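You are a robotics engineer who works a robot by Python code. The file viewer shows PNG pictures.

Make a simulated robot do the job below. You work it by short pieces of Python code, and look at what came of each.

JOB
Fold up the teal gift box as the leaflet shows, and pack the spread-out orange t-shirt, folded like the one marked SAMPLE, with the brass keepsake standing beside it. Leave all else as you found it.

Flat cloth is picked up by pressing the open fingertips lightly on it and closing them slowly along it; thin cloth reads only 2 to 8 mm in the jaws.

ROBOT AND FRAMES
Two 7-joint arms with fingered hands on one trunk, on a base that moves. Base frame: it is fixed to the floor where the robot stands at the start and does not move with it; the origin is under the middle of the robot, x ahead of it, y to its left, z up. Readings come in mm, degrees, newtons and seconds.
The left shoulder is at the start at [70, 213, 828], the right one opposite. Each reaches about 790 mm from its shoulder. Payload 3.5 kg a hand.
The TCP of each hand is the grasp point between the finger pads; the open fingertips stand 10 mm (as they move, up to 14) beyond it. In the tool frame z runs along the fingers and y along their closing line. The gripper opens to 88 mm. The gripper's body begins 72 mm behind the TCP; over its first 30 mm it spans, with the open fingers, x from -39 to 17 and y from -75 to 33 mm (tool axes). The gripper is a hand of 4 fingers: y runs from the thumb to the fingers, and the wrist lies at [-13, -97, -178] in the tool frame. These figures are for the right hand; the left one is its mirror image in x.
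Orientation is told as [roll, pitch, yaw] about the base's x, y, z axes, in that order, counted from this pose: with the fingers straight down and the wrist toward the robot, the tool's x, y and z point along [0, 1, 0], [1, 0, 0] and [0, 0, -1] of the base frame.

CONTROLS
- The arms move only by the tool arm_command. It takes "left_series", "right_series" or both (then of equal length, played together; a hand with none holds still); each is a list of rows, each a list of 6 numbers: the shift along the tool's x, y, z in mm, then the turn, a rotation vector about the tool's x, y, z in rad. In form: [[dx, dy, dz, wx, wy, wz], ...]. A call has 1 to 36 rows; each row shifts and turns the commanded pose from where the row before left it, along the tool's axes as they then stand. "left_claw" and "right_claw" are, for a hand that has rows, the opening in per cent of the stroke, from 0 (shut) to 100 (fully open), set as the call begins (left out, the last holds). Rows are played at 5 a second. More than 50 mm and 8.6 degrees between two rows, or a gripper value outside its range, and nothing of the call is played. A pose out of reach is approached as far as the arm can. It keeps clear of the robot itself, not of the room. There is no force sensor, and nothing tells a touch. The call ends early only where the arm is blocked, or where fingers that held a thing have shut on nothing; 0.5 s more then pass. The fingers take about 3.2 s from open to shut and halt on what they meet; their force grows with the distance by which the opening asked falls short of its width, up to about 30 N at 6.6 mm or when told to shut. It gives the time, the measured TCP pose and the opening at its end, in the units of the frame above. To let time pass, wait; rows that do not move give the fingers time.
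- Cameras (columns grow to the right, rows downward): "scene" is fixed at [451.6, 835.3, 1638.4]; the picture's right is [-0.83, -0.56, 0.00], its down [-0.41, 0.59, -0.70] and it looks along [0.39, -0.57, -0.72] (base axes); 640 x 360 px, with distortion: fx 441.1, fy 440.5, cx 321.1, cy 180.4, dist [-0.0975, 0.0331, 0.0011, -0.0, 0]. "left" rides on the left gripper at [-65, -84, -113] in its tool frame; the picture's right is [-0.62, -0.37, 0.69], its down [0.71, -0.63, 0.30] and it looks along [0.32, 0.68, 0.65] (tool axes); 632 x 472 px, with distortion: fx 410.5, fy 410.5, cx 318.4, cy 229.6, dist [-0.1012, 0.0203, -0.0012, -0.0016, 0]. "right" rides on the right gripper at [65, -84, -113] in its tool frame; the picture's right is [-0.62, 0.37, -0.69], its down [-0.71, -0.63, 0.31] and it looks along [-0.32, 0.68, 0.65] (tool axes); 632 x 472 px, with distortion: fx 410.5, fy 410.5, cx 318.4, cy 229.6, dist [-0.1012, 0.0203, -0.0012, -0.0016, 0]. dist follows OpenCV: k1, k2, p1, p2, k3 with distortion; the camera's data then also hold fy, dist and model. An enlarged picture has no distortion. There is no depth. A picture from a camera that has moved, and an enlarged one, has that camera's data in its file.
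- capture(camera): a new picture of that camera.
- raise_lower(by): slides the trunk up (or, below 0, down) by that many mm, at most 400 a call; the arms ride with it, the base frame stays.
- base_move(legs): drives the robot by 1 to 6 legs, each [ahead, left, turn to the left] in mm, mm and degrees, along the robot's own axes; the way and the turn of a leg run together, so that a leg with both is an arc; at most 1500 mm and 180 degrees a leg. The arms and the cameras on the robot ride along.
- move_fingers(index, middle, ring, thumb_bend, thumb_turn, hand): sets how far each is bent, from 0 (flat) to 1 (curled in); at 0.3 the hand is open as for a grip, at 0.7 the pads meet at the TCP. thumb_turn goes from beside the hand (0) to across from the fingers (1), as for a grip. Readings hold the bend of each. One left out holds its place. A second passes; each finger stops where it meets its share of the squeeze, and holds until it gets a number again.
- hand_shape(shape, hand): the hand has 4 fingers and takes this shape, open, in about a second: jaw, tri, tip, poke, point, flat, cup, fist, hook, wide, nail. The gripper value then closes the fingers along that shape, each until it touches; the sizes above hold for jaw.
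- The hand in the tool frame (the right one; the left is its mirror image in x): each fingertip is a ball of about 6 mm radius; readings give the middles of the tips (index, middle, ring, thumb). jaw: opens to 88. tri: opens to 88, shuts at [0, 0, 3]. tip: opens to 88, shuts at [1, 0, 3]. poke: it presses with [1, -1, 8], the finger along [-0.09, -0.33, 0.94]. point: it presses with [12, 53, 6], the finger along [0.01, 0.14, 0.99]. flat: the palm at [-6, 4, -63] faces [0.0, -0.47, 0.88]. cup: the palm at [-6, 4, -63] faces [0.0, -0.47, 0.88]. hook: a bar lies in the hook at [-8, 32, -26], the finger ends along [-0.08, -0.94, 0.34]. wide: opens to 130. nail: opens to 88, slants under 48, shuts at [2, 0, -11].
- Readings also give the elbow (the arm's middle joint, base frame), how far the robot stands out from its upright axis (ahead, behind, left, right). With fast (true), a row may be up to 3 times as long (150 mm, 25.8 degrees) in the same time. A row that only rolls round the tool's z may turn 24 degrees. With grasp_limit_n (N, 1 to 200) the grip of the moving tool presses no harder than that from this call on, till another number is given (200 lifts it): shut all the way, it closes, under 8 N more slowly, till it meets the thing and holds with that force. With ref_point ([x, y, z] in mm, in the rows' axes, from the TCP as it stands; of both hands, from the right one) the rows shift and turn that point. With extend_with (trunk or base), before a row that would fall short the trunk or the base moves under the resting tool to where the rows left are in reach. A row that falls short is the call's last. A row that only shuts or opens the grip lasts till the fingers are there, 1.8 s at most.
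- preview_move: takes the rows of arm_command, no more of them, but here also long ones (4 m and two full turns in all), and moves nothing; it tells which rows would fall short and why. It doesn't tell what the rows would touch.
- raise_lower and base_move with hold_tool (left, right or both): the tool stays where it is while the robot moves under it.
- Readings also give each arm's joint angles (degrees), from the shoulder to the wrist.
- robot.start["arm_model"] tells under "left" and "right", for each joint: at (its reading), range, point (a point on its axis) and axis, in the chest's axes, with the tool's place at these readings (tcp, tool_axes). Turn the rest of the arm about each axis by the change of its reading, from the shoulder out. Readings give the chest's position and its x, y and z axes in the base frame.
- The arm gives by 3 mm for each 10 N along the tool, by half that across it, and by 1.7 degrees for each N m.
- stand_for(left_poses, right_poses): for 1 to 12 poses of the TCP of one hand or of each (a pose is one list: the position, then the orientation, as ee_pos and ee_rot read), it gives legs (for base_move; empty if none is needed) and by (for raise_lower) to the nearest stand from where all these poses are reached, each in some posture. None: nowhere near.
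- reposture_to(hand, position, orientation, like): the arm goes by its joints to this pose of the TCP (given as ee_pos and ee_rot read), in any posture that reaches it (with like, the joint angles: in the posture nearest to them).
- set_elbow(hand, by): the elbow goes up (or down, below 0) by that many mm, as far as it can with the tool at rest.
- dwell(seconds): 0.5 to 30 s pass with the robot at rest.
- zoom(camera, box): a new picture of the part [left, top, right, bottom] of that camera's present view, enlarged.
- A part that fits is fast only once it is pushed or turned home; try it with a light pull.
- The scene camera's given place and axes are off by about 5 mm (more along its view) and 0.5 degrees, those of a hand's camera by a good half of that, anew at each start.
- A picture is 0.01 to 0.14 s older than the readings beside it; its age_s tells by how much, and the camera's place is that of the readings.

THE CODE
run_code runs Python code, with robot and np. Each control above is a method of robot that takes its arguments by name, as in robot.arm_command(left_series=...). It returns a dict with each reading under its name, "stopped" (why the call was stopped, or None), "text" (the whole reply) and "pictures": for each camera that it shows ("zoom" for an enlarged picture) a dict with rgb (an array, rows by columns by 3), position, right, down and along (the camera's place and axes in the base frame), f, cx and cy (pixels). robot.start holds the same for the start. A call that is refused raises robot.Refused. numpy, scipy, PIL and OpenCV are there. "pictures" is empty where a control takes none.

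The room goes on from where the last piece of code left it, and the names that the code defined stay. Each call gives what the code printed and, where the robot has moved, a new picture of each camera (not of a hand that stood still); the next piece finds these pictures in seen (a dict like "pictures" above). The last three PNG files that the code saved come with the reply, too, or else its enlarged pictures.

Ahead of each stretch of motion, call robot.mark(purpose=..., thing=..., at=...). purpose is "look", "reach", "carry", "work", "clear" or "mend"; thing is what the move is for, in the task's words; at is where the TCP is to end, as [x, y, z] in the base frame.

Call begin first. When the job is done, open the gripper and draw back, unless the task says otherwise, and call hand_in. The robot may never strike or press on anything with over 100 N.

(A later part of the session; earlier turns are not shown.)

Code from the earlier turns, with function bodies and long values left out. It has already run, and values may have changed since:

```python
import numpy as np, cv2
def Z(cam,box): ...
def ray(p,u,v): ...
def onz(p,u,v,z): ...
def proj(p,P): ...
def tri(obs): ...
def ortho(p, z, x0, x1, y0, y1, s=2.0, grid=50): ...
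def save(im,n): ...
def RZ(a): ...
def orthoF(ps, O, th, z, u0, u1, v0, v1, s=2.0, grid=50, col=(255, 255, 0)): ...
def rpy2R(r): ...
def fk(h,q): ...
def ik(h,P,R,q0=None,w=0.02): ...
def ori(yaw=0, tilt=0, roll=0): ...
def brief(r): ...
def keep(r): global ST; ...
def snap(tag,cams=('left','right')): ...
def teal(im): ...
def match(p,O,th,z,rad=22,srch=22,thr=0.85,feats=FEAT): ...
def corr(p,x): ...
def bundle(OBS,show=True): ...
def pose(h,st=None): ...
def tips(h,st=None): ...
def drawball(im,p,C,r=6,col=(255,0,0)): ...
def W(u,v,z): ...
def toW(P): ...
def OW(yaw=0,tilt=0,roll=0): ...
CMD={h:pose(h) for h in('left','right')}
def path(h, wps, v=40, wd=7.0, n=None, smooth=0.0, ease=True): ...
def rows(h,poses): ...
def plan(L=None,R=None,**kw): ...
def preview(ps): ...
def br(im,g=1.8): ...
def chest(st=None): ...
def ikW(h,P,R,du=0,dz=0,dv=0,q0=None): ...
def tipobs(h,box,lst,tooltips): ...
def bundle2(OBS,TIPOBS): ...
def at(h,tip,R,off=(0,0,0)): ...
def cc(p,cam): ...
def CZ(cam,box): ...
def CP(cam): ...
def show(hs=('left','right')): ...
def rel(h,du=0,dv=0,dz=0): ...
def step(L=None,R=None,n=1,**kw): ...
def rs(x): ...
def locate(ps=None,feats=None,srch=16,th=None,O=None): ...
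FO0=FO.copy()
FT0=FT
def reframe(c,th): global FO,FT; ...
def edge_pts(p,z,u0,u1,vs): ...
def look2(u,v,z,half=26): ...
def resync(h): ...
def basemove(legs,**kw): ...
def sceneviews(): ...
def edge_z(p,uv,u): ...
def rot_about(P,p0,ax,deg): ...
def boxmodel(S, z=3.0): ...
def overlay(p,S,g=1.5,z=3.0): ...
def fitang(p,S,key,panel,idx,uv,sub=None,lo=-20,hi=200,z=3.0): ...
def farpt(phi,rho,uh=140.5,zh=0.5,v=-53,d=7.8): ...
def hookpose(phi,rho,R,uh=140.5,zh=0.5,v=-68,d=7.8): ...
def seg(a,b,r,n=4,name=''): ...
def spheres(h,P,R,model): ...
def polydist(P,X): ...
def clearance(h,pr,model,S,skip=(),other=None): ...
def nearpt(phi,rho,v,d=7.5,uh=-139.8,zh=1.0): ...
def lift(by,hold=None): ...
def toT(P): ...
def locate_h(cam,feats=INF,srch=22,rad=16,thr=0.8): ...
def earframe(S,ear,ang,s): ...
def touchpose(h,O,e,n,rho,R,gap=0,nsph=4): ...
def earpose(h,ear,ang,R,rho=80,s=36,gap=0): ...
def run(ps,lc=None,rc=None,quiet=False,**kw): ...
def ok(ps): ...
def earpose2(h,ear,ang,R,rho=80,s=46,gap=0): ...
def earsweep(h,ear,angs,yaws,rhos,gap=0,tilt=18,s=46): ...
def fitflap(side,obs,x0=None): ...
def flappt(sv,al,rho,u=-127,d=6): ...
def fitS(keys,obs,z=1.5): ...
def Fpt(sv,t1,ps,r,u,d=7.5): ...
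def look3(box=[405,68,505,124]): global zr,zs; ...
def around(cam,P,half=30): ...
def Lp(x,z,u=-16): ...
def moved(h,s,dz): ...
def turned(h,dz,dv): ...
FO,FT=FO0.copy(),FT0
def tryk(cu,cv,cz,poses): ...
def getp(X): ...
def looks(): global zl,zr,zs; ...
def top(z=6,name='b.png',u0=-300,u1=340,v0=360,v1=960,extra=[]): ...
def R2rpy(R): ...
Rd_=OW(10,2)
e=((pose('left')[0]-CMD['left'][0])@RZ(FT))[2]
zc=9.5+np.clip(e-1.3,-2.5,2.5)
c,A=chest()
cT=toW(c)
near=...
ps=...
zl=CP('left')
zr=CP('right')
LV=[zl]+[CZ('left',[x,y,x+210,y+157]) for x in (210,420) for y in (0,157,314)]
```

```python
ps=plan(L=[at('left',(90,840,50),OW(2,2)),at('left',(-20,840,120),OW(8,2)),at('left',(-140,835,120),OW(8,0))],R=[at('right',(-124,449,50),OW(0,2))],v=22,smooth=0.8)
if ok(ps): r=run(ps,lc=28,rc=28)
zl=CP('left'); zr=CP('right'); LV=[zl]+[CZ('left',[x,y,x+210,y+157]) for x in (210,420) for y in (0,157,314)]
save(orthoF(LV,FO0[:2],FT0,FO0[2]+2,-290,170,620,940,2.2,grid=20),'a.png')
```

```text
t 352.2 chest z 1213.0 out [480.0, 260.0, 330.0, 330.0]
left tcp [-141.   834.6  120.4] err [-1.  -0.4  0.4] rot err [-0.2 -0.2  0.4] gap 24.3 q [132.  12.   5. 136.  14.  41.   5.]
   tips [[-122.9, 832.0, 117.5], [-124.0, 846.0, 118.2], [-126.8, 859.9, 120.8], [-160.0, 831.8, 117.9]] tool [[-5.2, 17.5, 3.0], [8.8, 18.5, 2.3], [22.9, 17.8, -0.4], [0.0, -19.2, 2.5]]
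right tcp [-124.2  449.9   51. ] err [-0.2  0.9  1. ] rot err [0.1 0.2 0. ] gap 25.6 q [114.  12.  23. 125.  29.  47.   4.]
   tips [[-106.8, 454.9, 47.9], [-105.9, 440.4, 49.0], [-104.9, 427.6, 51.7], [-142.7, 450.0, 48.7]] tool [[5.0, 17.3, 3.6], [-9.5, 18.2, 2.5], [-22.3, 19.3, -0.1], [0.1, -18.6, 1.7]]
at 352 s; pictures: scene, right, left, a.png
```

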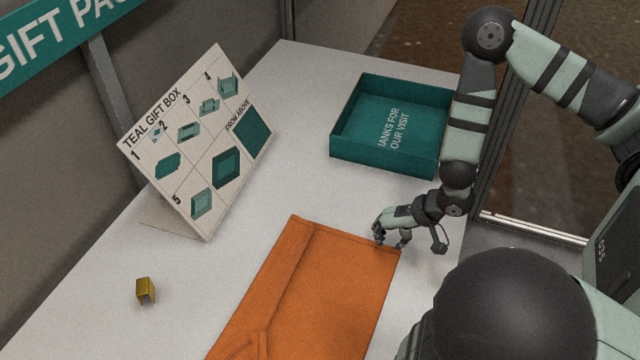

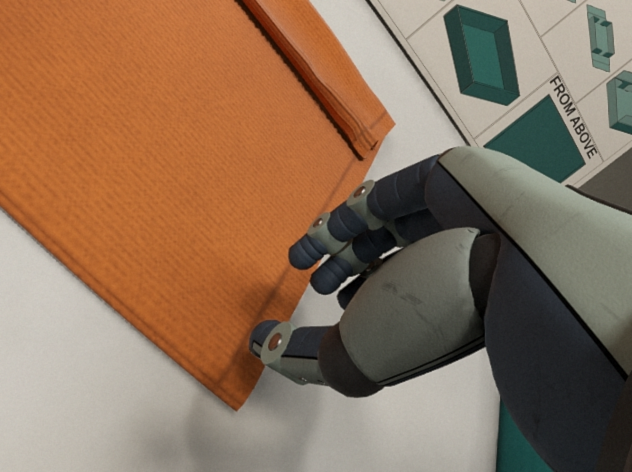

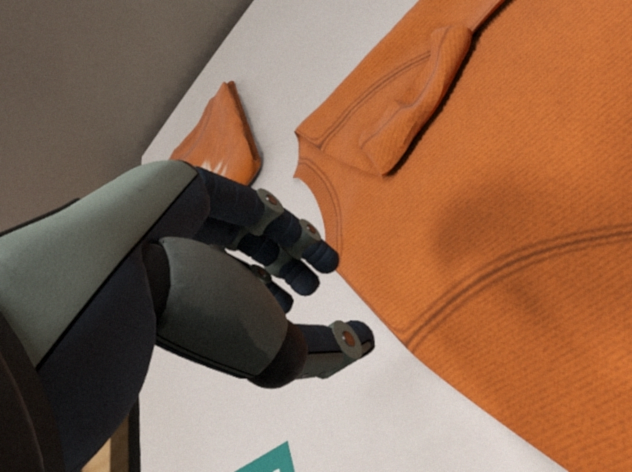

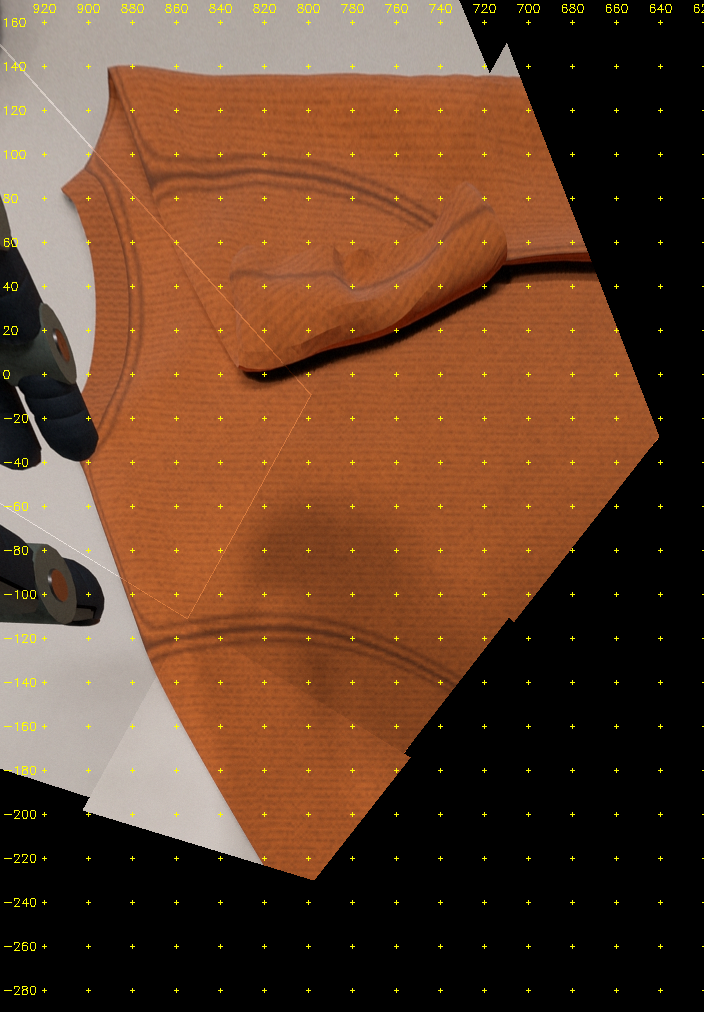

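```python
RLs=OW(15,2); RR0=OW(0,2)
ps=plan(L=[at('left',(-175,790,65),OW(12,2)),at('left',(-197,759,28),RLs)],R=[at('right',(-126,450,26),RR0)],v=16,smooth=0.8)
if ok(ps): r=run(ps)
zl=CP('left'); zr=CP('right')
save(orthoF([zl],FO0[:2],FT0,FO0[2]+0,-290,-90,660,860,3,grid=20),'a.png'); save(orthoF([zr],FO0[:2],FT0,FO0[2]+0,-200,-20,380,560,3,grid=20),'b.png')
```

```text
t 354.5 chest z 1212.6 out [480.0, 260.0, 280.0, 320.0]
left tcp [-197.   757.8   27.8] err [ 0.  -1.2 -0.2] rot err [-0.  -0.   0.1] gap 24.3 q [101. -12.  24. 130.  65.  49.  69.]
   tips [[-178.7, 757.4, 25.4], [-181.4, 771.1, 26.2], [-185.8, 784.5, 28.8], [-215.4, 752.8, 24.7]] tool [[-5.2, 17.5, 3.0], [8.8, 18.5, 2.3], [22.9, 17.8, -0.4], [0.0, -19.2, 2.5]]
right tcp [-126.3  450.1   27.3] err [-0.3  0.1  1.3] rot err [0.1 0.2 0. ] gap 25.6 q [109.  11.  22. 122.  27.  50.   3.]
   tips [[-108.9, 455.1, 24.2], [-108.0, 440.6, 25.3], [-107.0, 427.8, 28.0], [-144.8, 450.1, 25.0]] tool [[5.0, 17.3, 3.6], [-9.5, 18.2, 2.5], [-22.3, 19.3, -0.1], [0.1, -18.6, 1.7]]
at 355 s; pictures: scene, right, left, a.png, b.png
```

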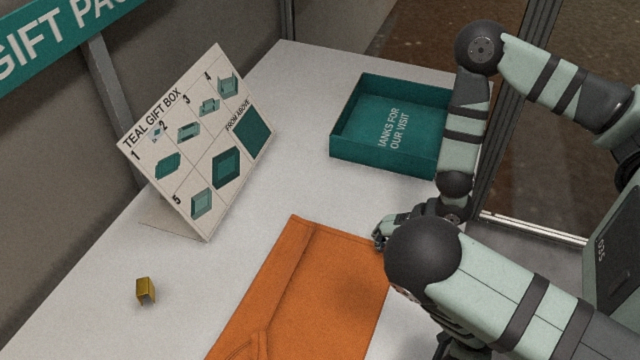

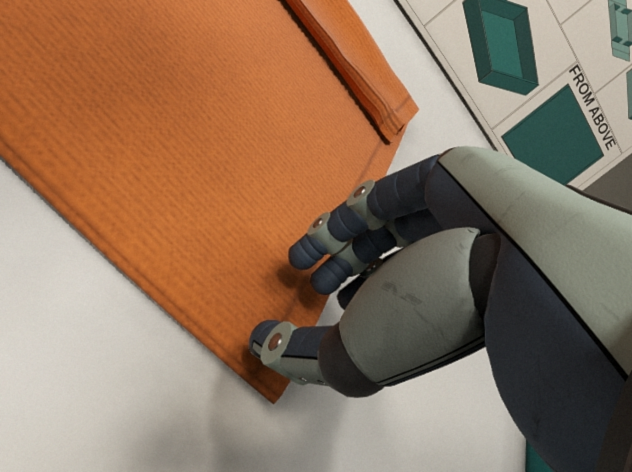

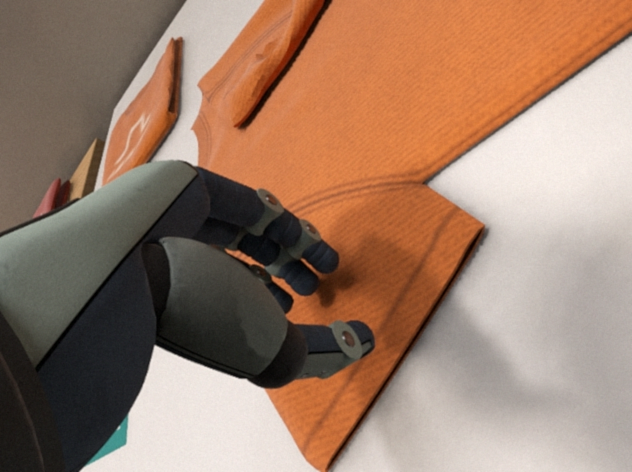

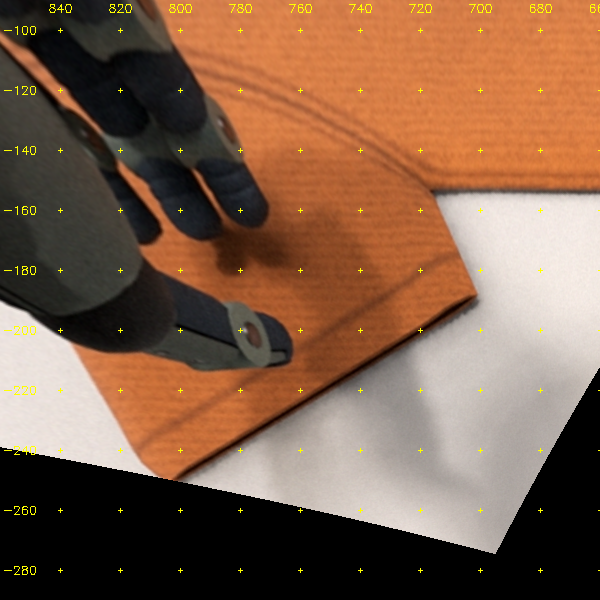

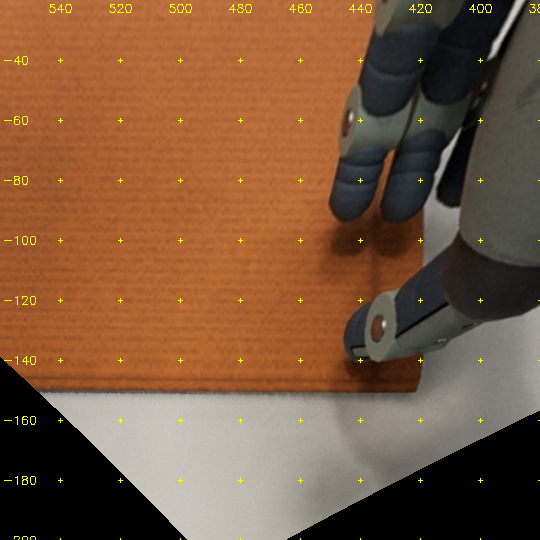

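```python
ps=plan(L=[at('left',(-193,760,7.5),RLs)],R=[at('right',(-124.5,448,7.0),RR0)],v=5)
r=run(ps)
e={h:((pose(h)[0]-CMD[h][0])@RZ(FT))[2] for h in CMD}; zc={'left':7.5+np.clip(e['left']-1.8,-2,2),'right':7.0+np.clip(e['right']-1.8,-2,2)}; print(e,zc)
robot.mark(purpose='work',thing='near side of the orange t-shirt',at=W(-184,762,9).tolist())
ps=plan(L=[at('left',(-193+9,762.5,zc['left']),RLs)],R=[at('right',(-124.5+9,448,zc['right']),RR0)],n=6,ease=False)
for h in ps: ps[h]+=[ps[h][-1]]*4
r=run(ps,lc=0,rc=0)
save(br(around('left',W(-184,762,8),40)['rgb'],1.4),'a.png'); save(br(around('right',W(-115,448,8),40)['rgb'],1.4),'b.png')
```

```text
t 356.9 chest z 1213.5 out [480.0, 260.0, 270.0, 320.0]
left tcp [-194.3  758.1   12.5] err [-1.3 -1.9  5. ] rot err [-0.1  0.4  0. ] gap 25.6 q [ 98.  -7.  26. 126.  65.  51.  63.]
   tips [[-175.9, 757.6, 10.0], [-178.6, 771.4, 10.7], [-183.0, 784.8, 13.4], [-212.9, 753.7, 9.9]] tool [[-5.2, 17.5, 3.0], [8.8, 18.5, 2.3], [22.9, 17.8, -0.4], [0.6, -19.2, 2.1]]
right tcp [-124.6  448.6    8. ] err [-0.1  0.6  1. ] rot err [0.1 0.1 0. ] gap 26.2 q [105.  11.  21. 119.  24.  50.   0.]
   tips [[-106.2, 453.9, 5.9], [-106.3, 439.2, 6.1], [-105.3, 426.4, 8.7], [-143.1, 448.7, 5.7]] tool [[5.2, 18.3, 2.7], [-9.5, 18.2, 2.5], [-22.3, 19.3, -0.1], [0.1, -18.6, 1.7]]
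{'left': np.float64(5.027711210990333), 'right': np.float64(0.9843300610125425)} {'left': np.float64(9.5), 'right': np.float64(6.184330061012543)}
t 359.6 chest z 1213.7 out [480.0, 260.0, 270.0, 320.0]
left tcp [-184.2  761.6   11.2] err [-0.2 -0.9  1.7] rot err [-0.  0.  0.] gap 0.0 q [ 98.  -6.  25. 125.  62.  51.  59.]
   tips [[-190.6, 755.3, 10.3], [-190.5, 768.9, 9.0], [-190.8, 783.9, 10.7], [-181.4, 763.8, 13.6]] tool [[-4.4, -7.9, 0.7], [8.7, -4.3, 2.1], [23.3, -0.6, 0.5], [1.4, 3.3, -2.3]]
right tcp [-114.6  450.1    8.5] err [0.9 2.1 2.3] rot err [0.1 0.  0. ] gap 0.0 q [106.  11.  21. 117.  23.  49.  -0.]
   tips [[-109.7, 456.1, 4.0], [-112.4, 439.9, 5.1], [-116.0, 426.7, 8.6], [-117.9, 449.9, 5.8]] tool [[6.0, 4.7, 4.7], [-10.2, 2.1, 3.4], [-23.4, -1.4, -0.2], [-0.2, -3.4, 2.6]]
at 360 s; pictures: scene, right, left, a.png, b.png
```

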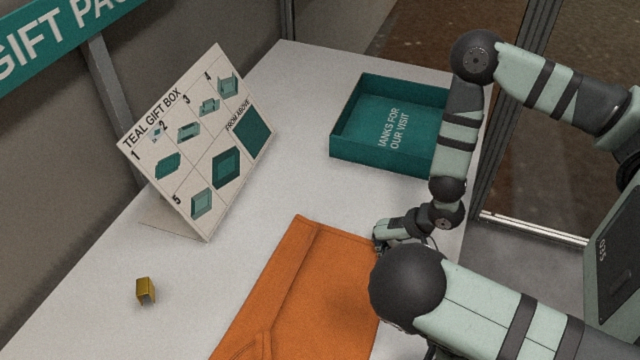

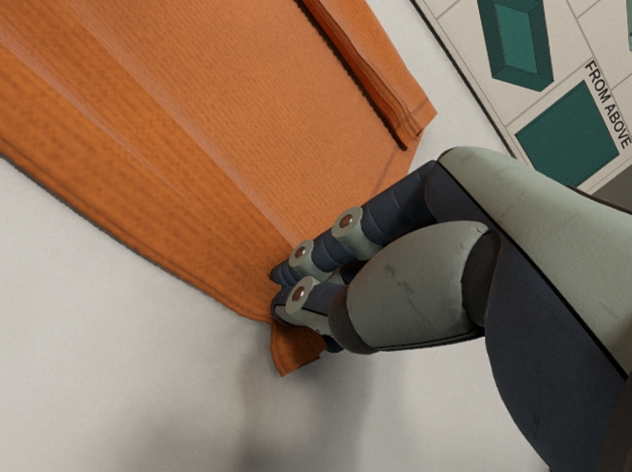

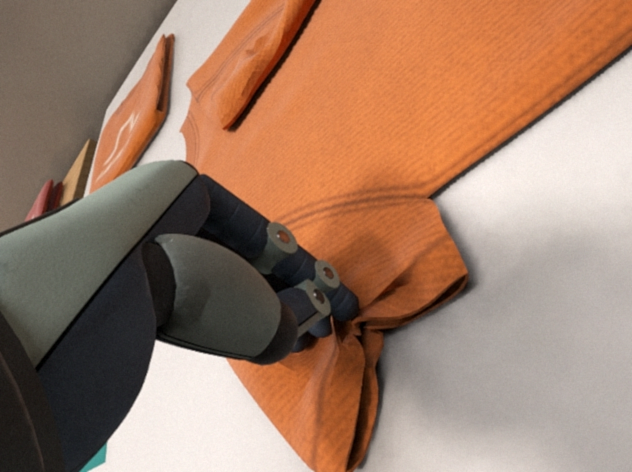

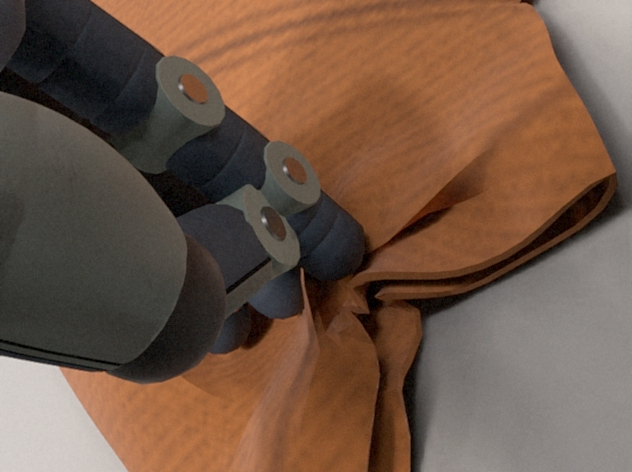

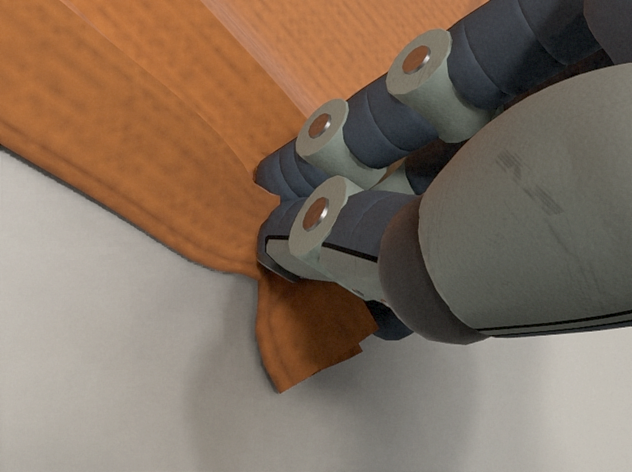

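```python
robot.mark(purpose='work',thing='near side of the orange t-shirt',at=W(12,762,26).tolist())
ps=plan(L=[at('left',(-168,762,52),OW(12,-2)),at('left',(-130,762,84),OW(8,-8))],R=[at('right',(-110,448,24),OW(0,-3)),at('right',(-98,448,37),OW(0,-9))],v=12,smooth=0.8)
if ok(ps): r=run(ps)
zl=CP('left'); zr=CP('right'); top(u0=-260,u1=200,v1=860)
save(orthoF([zl],FO0[:2],FT0,FO0[2]+3,-200,180,640,940,2,grid=20),'a.png')
```

```text
t 362.9 chest z 1213.4 out [510.0, 260.0, 320.0, 330.0]
left tcp [-130.7  761.9   83.9] err [-0.7 -0.1 -0.1] rot err [ 0.1 -0.1  0.1] gap 0.6 q [120.  12.  26. 124.  36.  29.  14.]
   tips [[-129.6, 752.1, 80.3], [-131.4, 772.0, 79.5], [-131.4, 784.8, 82.7], [-138.3, 765.2, 85.5]] tool [[-9.8, 0.2, 3.6], [10.1, 1.3, 4.3], [22.8, 2.7, 0.9], [4.4, -7.2, -0.6]]
right tcp [-98.2 448.7  37. ] err [-0.2  0.7 -0. ] rot err [-0.1 -0.1  0.1] gap 0.0 q [114.  12.  22. 113.  24.  26.  -3.]
   tips [[-94.3, 454.7, 31.6], [-95.8, 439.2, 32.8], [-99.5, 425.3, 37.4], [-101.3, 447.2, 35.2]] tool [[6.0, 4.7, 4.7], [-9.5, 3.0, 3.8], [-23.4, -1.4, -0.2], [-1.5, -2.8, 2.2]]
at 363 s; pictures: scene, right, left, b.png, a.png
```

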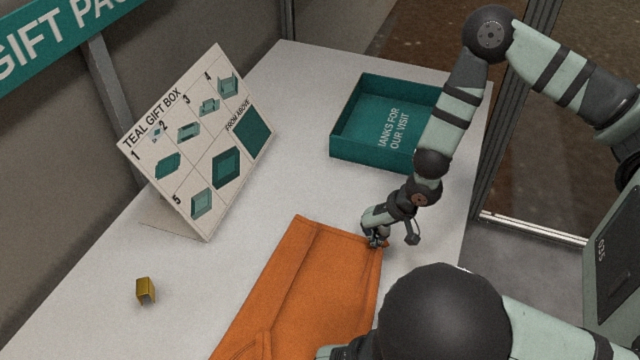

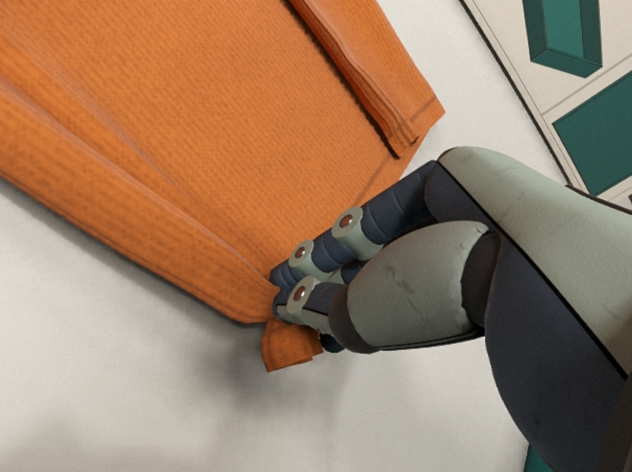

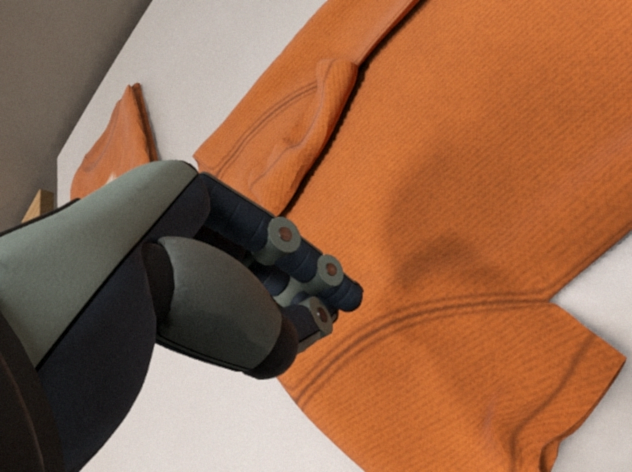

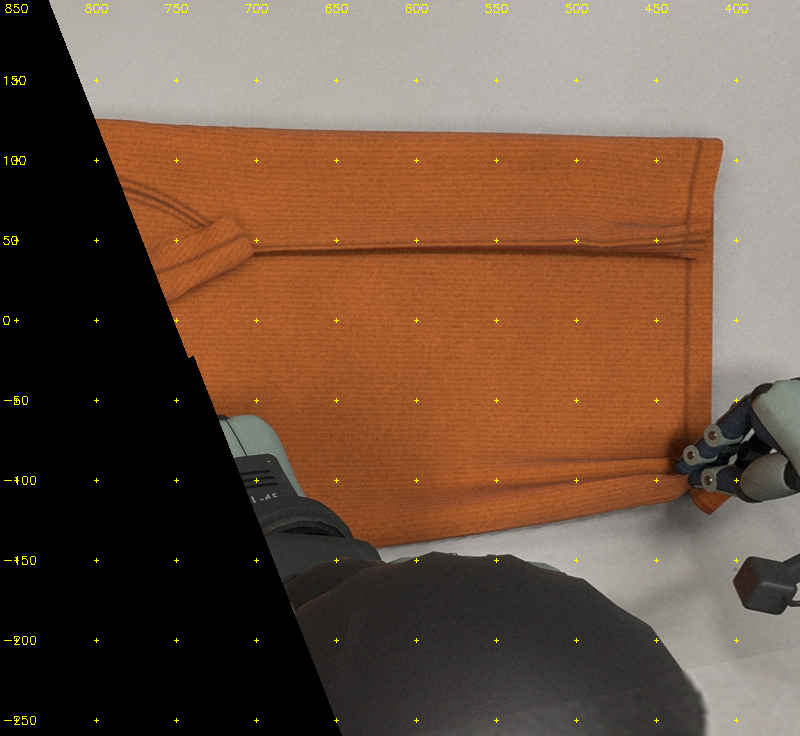

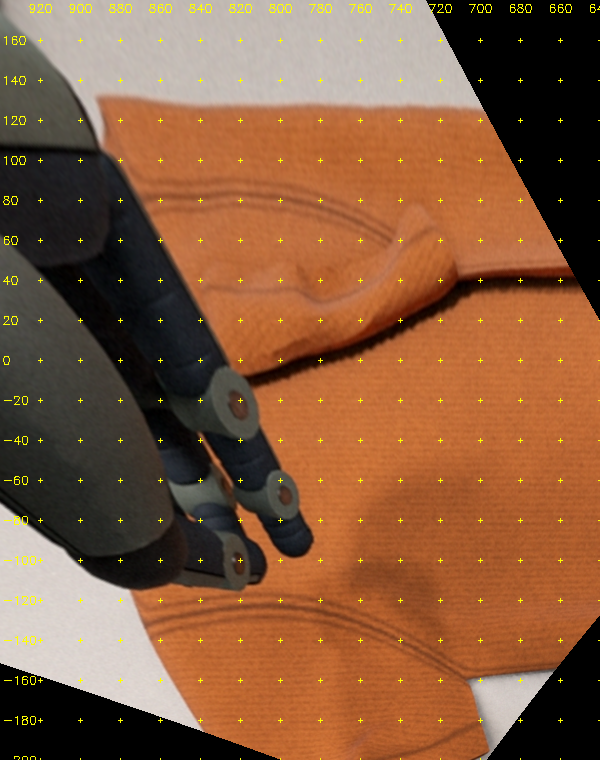

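```python
robot.mark(purpose='mend',thing='near sleeve of the orange t-shirt',at=W(-197,762,10).tolist())
ps=plan(L=[at('left',(-175,764,62),OW(12,2)),at('left',(-196,764,34),RLs)],v=11,smooth=0.8)
if ok(ps): r=run(ps,lc=40)
zl=CP('left')
save(orthoF([zl],FO0[:2],FT0,FO0[2]+2,-290,-90,660,860,3,grid=20),'a.png'); save(br(around('left',W(-215,755,5),50)['rgb'],1.3),'b.png')
```

```text
t 365.6 chest z 1213.4 out [510.0, 260.0, 270.0, 330.0]
left tcp [-196.1  762.5   33.9] err [-0.1 -1.5 -0.1] rot err [-0.  -0.3  0. ] gap 34.2 q [102. -11.  25. 131.  66.  50.  69.]
   tips [[-172.4, 764.1, 31.2], [-176.0, 776.3, 30.9], [-179.2, 790.9, 34.2], [-218.9, 756.6, 31.1]] tool [[-4.6, 23.2, 3.7], [8.1, 22.9, 3.9], [23.0, 23.7, 0.6], [0.2, -23.6, 1.9]]
at 366 s; pictures: scene, left, a.png, b.png
```

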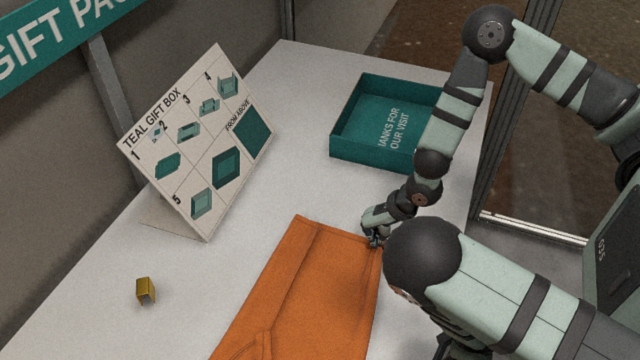

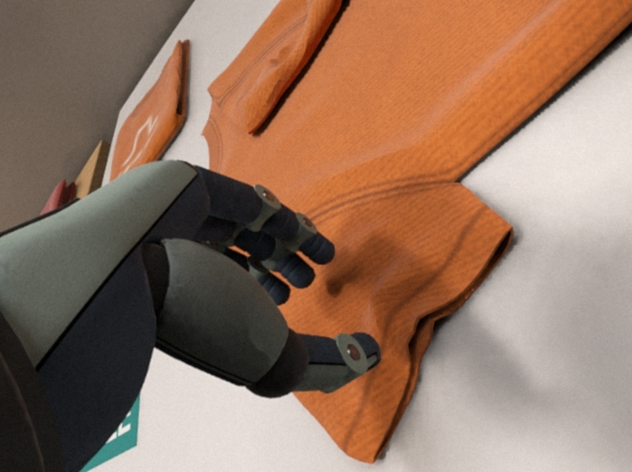

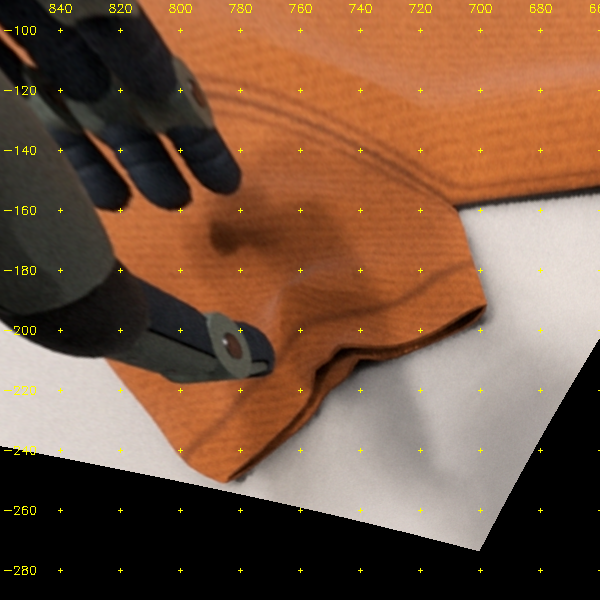

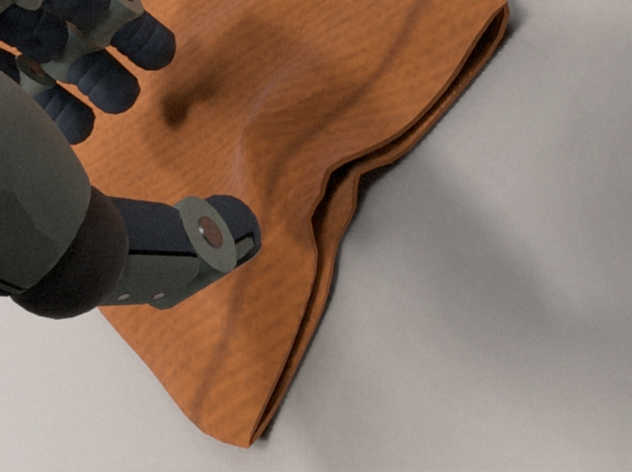

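```python
ps=plan(L=[at('left',(-191,768,20),RLs),at('left',(-191,768,9.5),RLs)],v=[7,4])
r=run(ps)
e=((pose('left')[0]-CMD['left'][0])@RZ(FT))[2]; zc=9.5+np.clip(e-2.2,-2,2); print(e,zc)
ps=plan(L=[at('left',(-191+11,771,zc),RLs)],n=12,ease=False); ps['left']+=[ps['left'][-1]]*4
r=run(ps,lc=0,grasp_limit_n=7)
save(br(around('left',W(-184,765,8),40)['rgb'],1.4),'a.png')
```

```text
t 367.5 chest z 1213.6 out [510.0, 260.0, 270.0, 330.0]
left tcp [-191.2  766.9   12.8] err [-0.2 -1.1  3.3] rot err [-0.1 -0.1  0. ] gap 34.2 q [ 99.  -9.  22. 127.  62.  52.  63.]
   tips [[-167.5, 768.6, 10.0], [-171.1, 780.7, 9.8], [-174.3, 795.3, 13.1], [-214.0, 761.0, 10.1]] tool [[-4.6, 23.2, 3.7], [8.1, 22.9, 3.9], [23.0, 23.7, 0.6], [0.2, -23.6, 1.9]]
3.327711210990401 10.627711210990402
t 370.8 chest z 1213.1 out [510.0, 260.0, 270.0, 330.0]
left tcp [-179.8  770.1   13. ] err [ 0.2 -0.9  2.4] rot err [-0.  -0.2  0. ] gap 0.0 q [100.  -6.  22. 126.  58.  52.  57.]
   tips [[-177.9, 764.2, 10.0], [-180.6, 779.4, 9.3], [-186.4, 792.7, 12.9], [-190.3, 767.2, 9.8]] tool [[-6.2, 0.2, 3.0], [9.2, 1.5, 3.8], [23.5, -0.5, 0.1], [-0.1, -11.0, 2.8]]
at 371 s; pictures: scene, left, a.png
```

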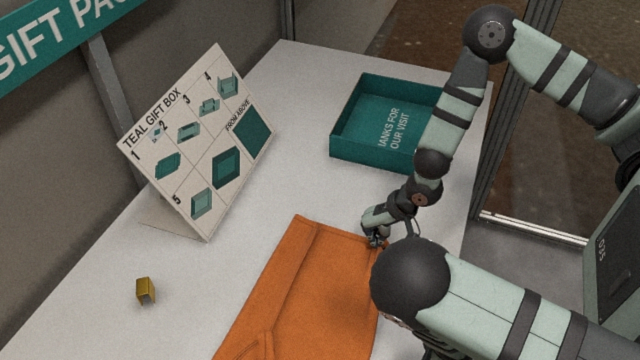

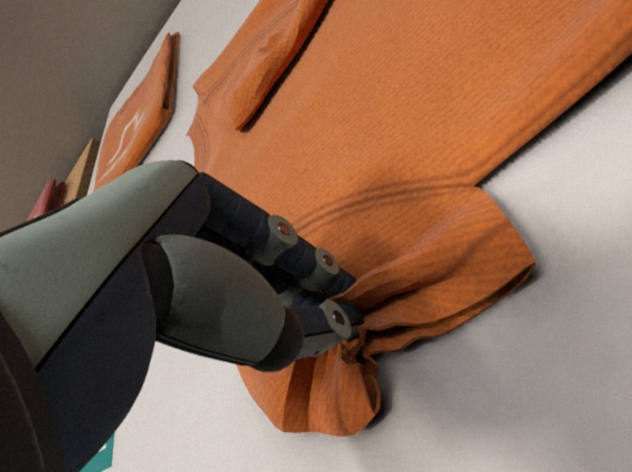

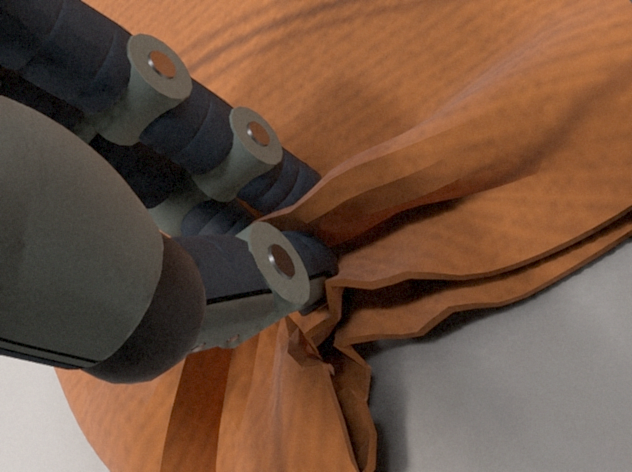

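```python
robot.mark(purpose='work',thing='near side of the orange t-shirt',at=W(-4,770,28).tolist())
ps=plan(L=[at('left',(-178,771,22),OW(15,1)),at('left',(-160,771,54),OW(12,-3)),at('left',(-125,771,84),OW(8,-8))],v=[4,10,12],smooth=0.6)
if ok(ps): r=run(ps,grasp_limit_n=16)
zl=CP('left'); top(u0=-260,u1=200,v1=860)
```

```text
t 373.6 chest z 1213.2 out [510.0, 260.0, 320.0, 330.0]
left tcp [-124.9  771.2   85.1] err [0.1 0.2 1.1] rot err [-0.2 -0.   0.4] gap 0.0 q [122.  11.  22. 124.  30.  28.  13.]
   tips [[-124.2, 765.0, 82.2], [-126.2, 782.0, 82.4], [-128.8, 794.4, 85.0], [-135.0, 769.6, 83.2]] tool [[-6.2, 0.2, 3.0], [10.9, 0.7, 2.6], [23.5, -0.5, 0.1], [-0.1, -9.9, 3.3]]
at 374 s; pictures: scene, left, b.png
```

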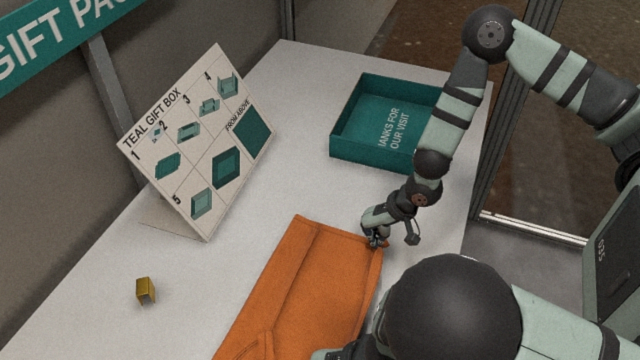

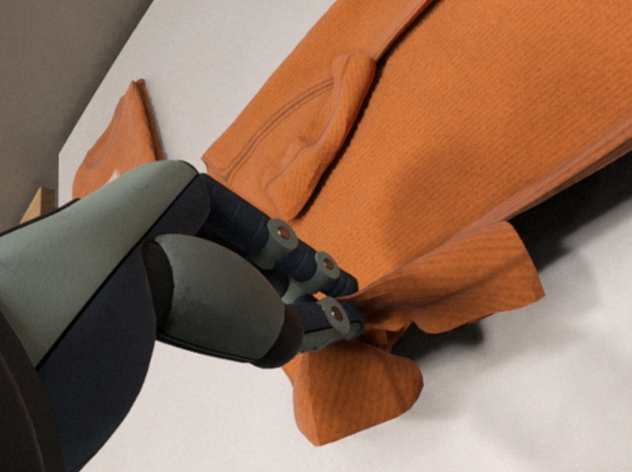

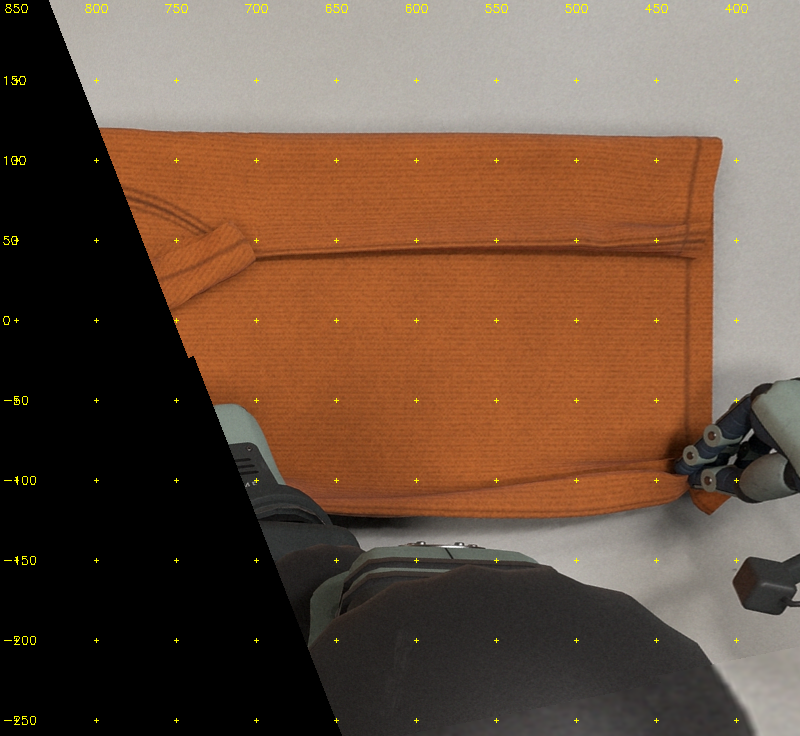

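```python
ps=plan(L=[at('left',(-88,771,96),OW(3,-14)),at('left',(-48,771,82),OW(-4,-21)),at('left',(-22,771,54),OW(-9,-27)),at('left',(-12,771,31),OW(-12,-30))],
        R=[at('right',(-87,448,42),OW(0,-16)),at('right',(-76,448,39),OW(0,-24)),at('right',(-68,448,31),OW(0,-31)),at('right',(-63,448,23),OW(0,-36))],v=11,smooth=0.8)
if ok(ps): r=run(ps)
zl=CP('left'); zr=CP('right'); top(u0=-200,u1=200,v1=860)
save(orthoF([zl],FO0[:2],FT0,FO0[2]+8,-160,160,640,940,2,grid=20),'a.png'); save(orthoF([zr],FO0[:2],FT0,FO0[2]+6,-160,160,380,680,2,grid=20),'c.png')
```

```text
t 377.6 chest z 1213.4 out [620.0, 260.0, 290.0, 300.0]
left tcp [-11.6 771.   31.4] err [ 0.4 -0.   0.4] rot err [ 0.1 -0.1  0.5] gap 0.0 q [103.   4.  17.  69.  18. -26. -22.]
   tips [[-14.1, 765.2, 28.7], [-11.8, 782.5, 28.5], [-7.4, 794.1, 31.6], [-21.6, 772.9, 33.5]] tool [[-6.2, 0.2, 3.0], [11.2, -0.7, 3.8], [23.5, -0.5, 0.1], [-0.1, -9.9, 3.3]]
right tcp [-63.6 449.2  23.4] err [-0.6  1.2  0.4] rot err [ 0.   0.1 -0.1] gap 0.0 q [105.   7.  23.  79.  26. -24. -12.]
   tips [[-63.4, 455.3, 18.1], [-63.5, 440.8, 18.2], [-64.6, 425.8, 24.4], [-66.1, 447.9, 23.5]] tool [[6.1, 3.2, 4.2], [-8.4, 3.1, 4.1], [-23.4, -1.4, -0.2], [-1.3, -2.1, 1.4]]
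at 378 s; pictures: scene, right, left, b.png, a.png, c.png
```

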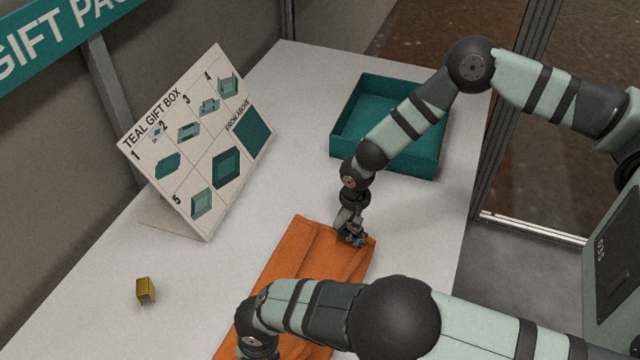

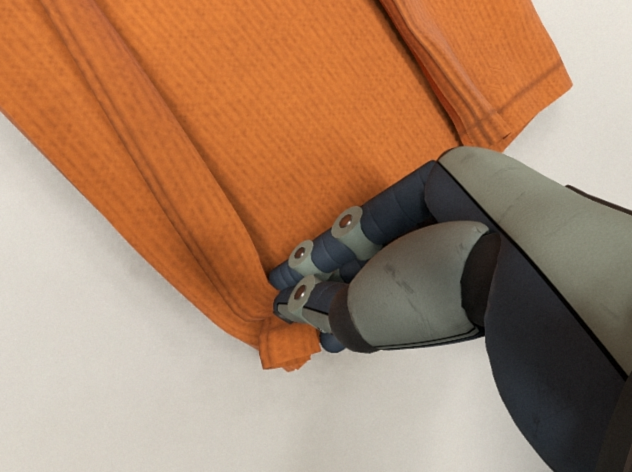

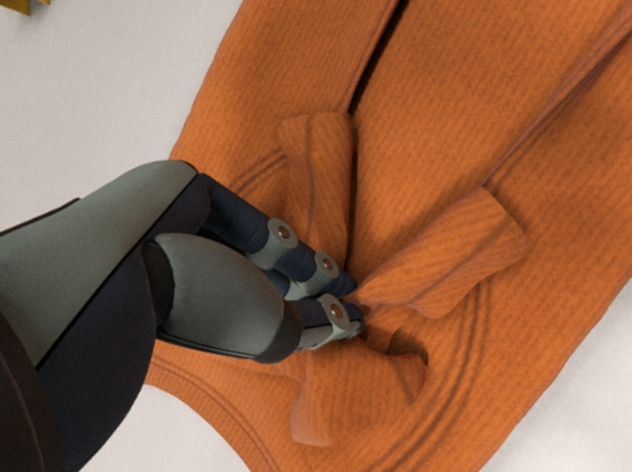

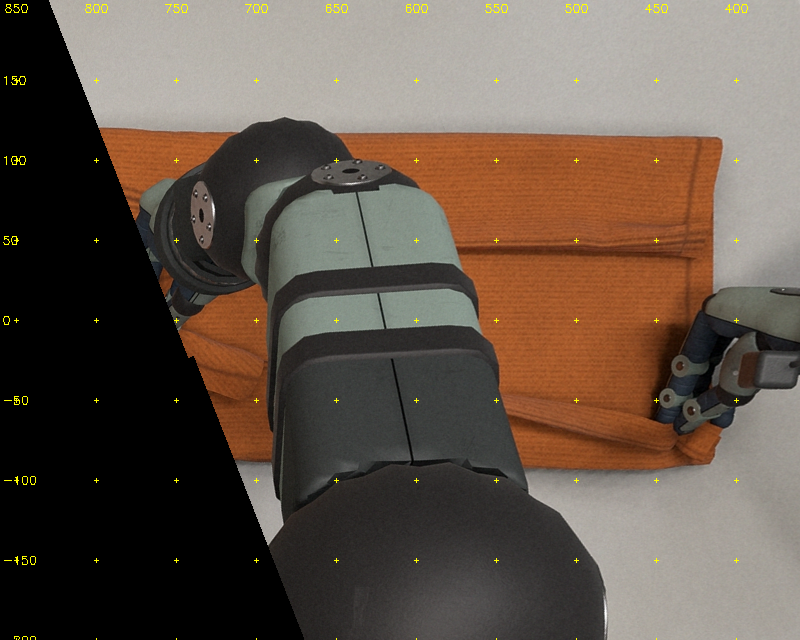

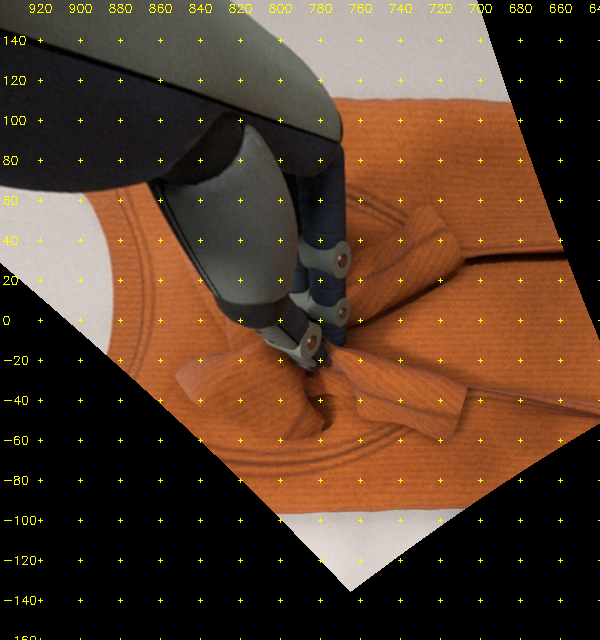

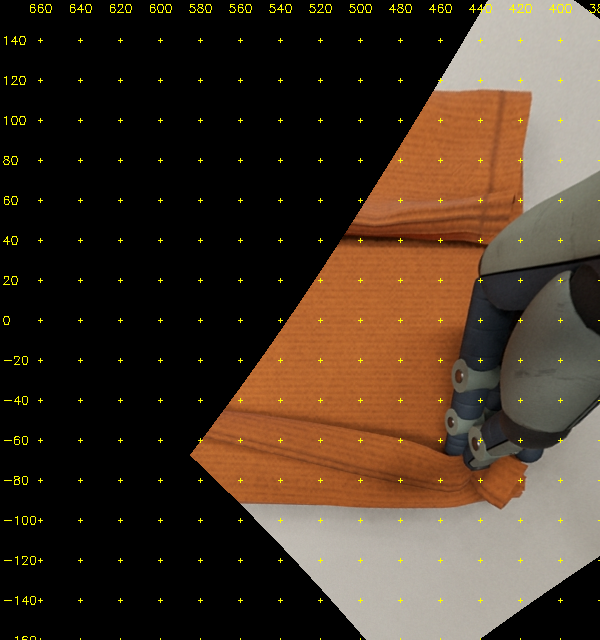

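```python
ps=plan(L=[at('left',(-3,771,28),OW(-12,-30))],R=[at('right',(-54,448,23),OW(0,-36))],v=4)
r=run(ps,quiet=True)
ps={h:[CMD[h]]*4 for h in CMD}; r=run(ps,lc=28,rc=26,grasp_limit_n=16)
top(u0=-200,u1=200,v1=860,name='a.png')
robot.mark(purpose='clear',thing='near side of the orange t-shirt',at=W(10,800,110).tolist())
THr=np.array([0,-18.5,2])
ps=plan(L=[at('left',(10,771,55),OW(-12,-24)),at('left',(12,775,80),OW(-10,-15)),at('left',(10,785,100),OW(-6,-6)),at('left',(0,800,120),OW(0,0))],
        R=[at('right',(-66,448,26),OW(0,-22),THr),at('right',(-45,448,21),OW(0,-6),THr),at('right',(-15,448,21),OW(0,0),THr),at('right',(-5,448,70),OW(0,0),THr)],v=10,wd=6,smooth=0.7)
if ok(ps): r=run(ps)
zl=CP('left'); zr=CP('right'); top(u0=-200,u1=200,v1=860)
```

```text
t 384.1 chest z 1213.4 out [630.0, 260.0, 280.0, 300.0]
left tcp [ -2.5 770.9  28.3] err [ 0.5 -0.1  0.3] rot err [ 0.1 -0.1  0.5] gap 26.2 q [101.   3.  17.  65.  18. -28. -22.]
   tips [[10.8, 763.6, 17.4], [13.2, 776.7, 17.0], [17.1, 790.2, 19.4], [-20.2, 774.1, 35.6]] tool [[-4.5, 18.0, 2.2], [8.8, 18.0, 2.7], [22.8, 17.8, 0.1], [-0.4, -19.2, 2.7]]
right tcp [-54.2 449.2  22.8] err [-0.2  1.2 -0.2] rot err [-0.  -0.  -0.1] gap 24.6 q [104.   6.  22.  76.  26. -26. -12.]
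   tips [[-42.4, 454.5, 11.0], [-42.3, 439.8, 9.8], [-39.4, 426.1, 12.0], [-69.1, 449.5, 31.5]] tool [[5.3, 16.5, 2.6], [-9.4, 17.3, 3.5], [-23.1, 18.4, 0.0], [0.2, -17.1, 1.7]]
t 387.6 chest z 1213.5 out [620.0, 260.0, 360.0, 320.0]
left tcp [  0.1 800.4 120.6] err [0.1 0.4 0.6] rot err [-0.1 -0.3  0.1] gap 26.2 q [122.  17.  19. 104.  18.  18. -13.]
   tips [[18.2, 796.0, 118.5], [18.1, 809.3, 118.0], [17.9, 823.3, 120.6], [-19.0, 800.0, 117.8]] tool [[-4.5, 18.0, 2.2], [8.8, 18.0, 2.7], [22.8, 17.8, 0.1], [-0.4, -19.2, 2.7]]
right tcp [ 13.8 448.8  72.2] err [0.3 0.8 0.2] rot err [0. 0. 0.] gap 24.6 q [114.  11.  23.  96.  21.  19.  -9.]
   tips [[30.3, 454.1, 69.6], [31.2, 439.4, 68.7], [32.3, 425.7, 72.2], [-3.3, 449.0, 70.5]] tool [[5.3, 16.5, 2.6], [-9.4, 17.3, 3.5], [-23.1, 18.4, 0.0], [0.2, -17.1, 1.7]]
at 388 s; pictures: scene, right, left, a.png, b.png
```

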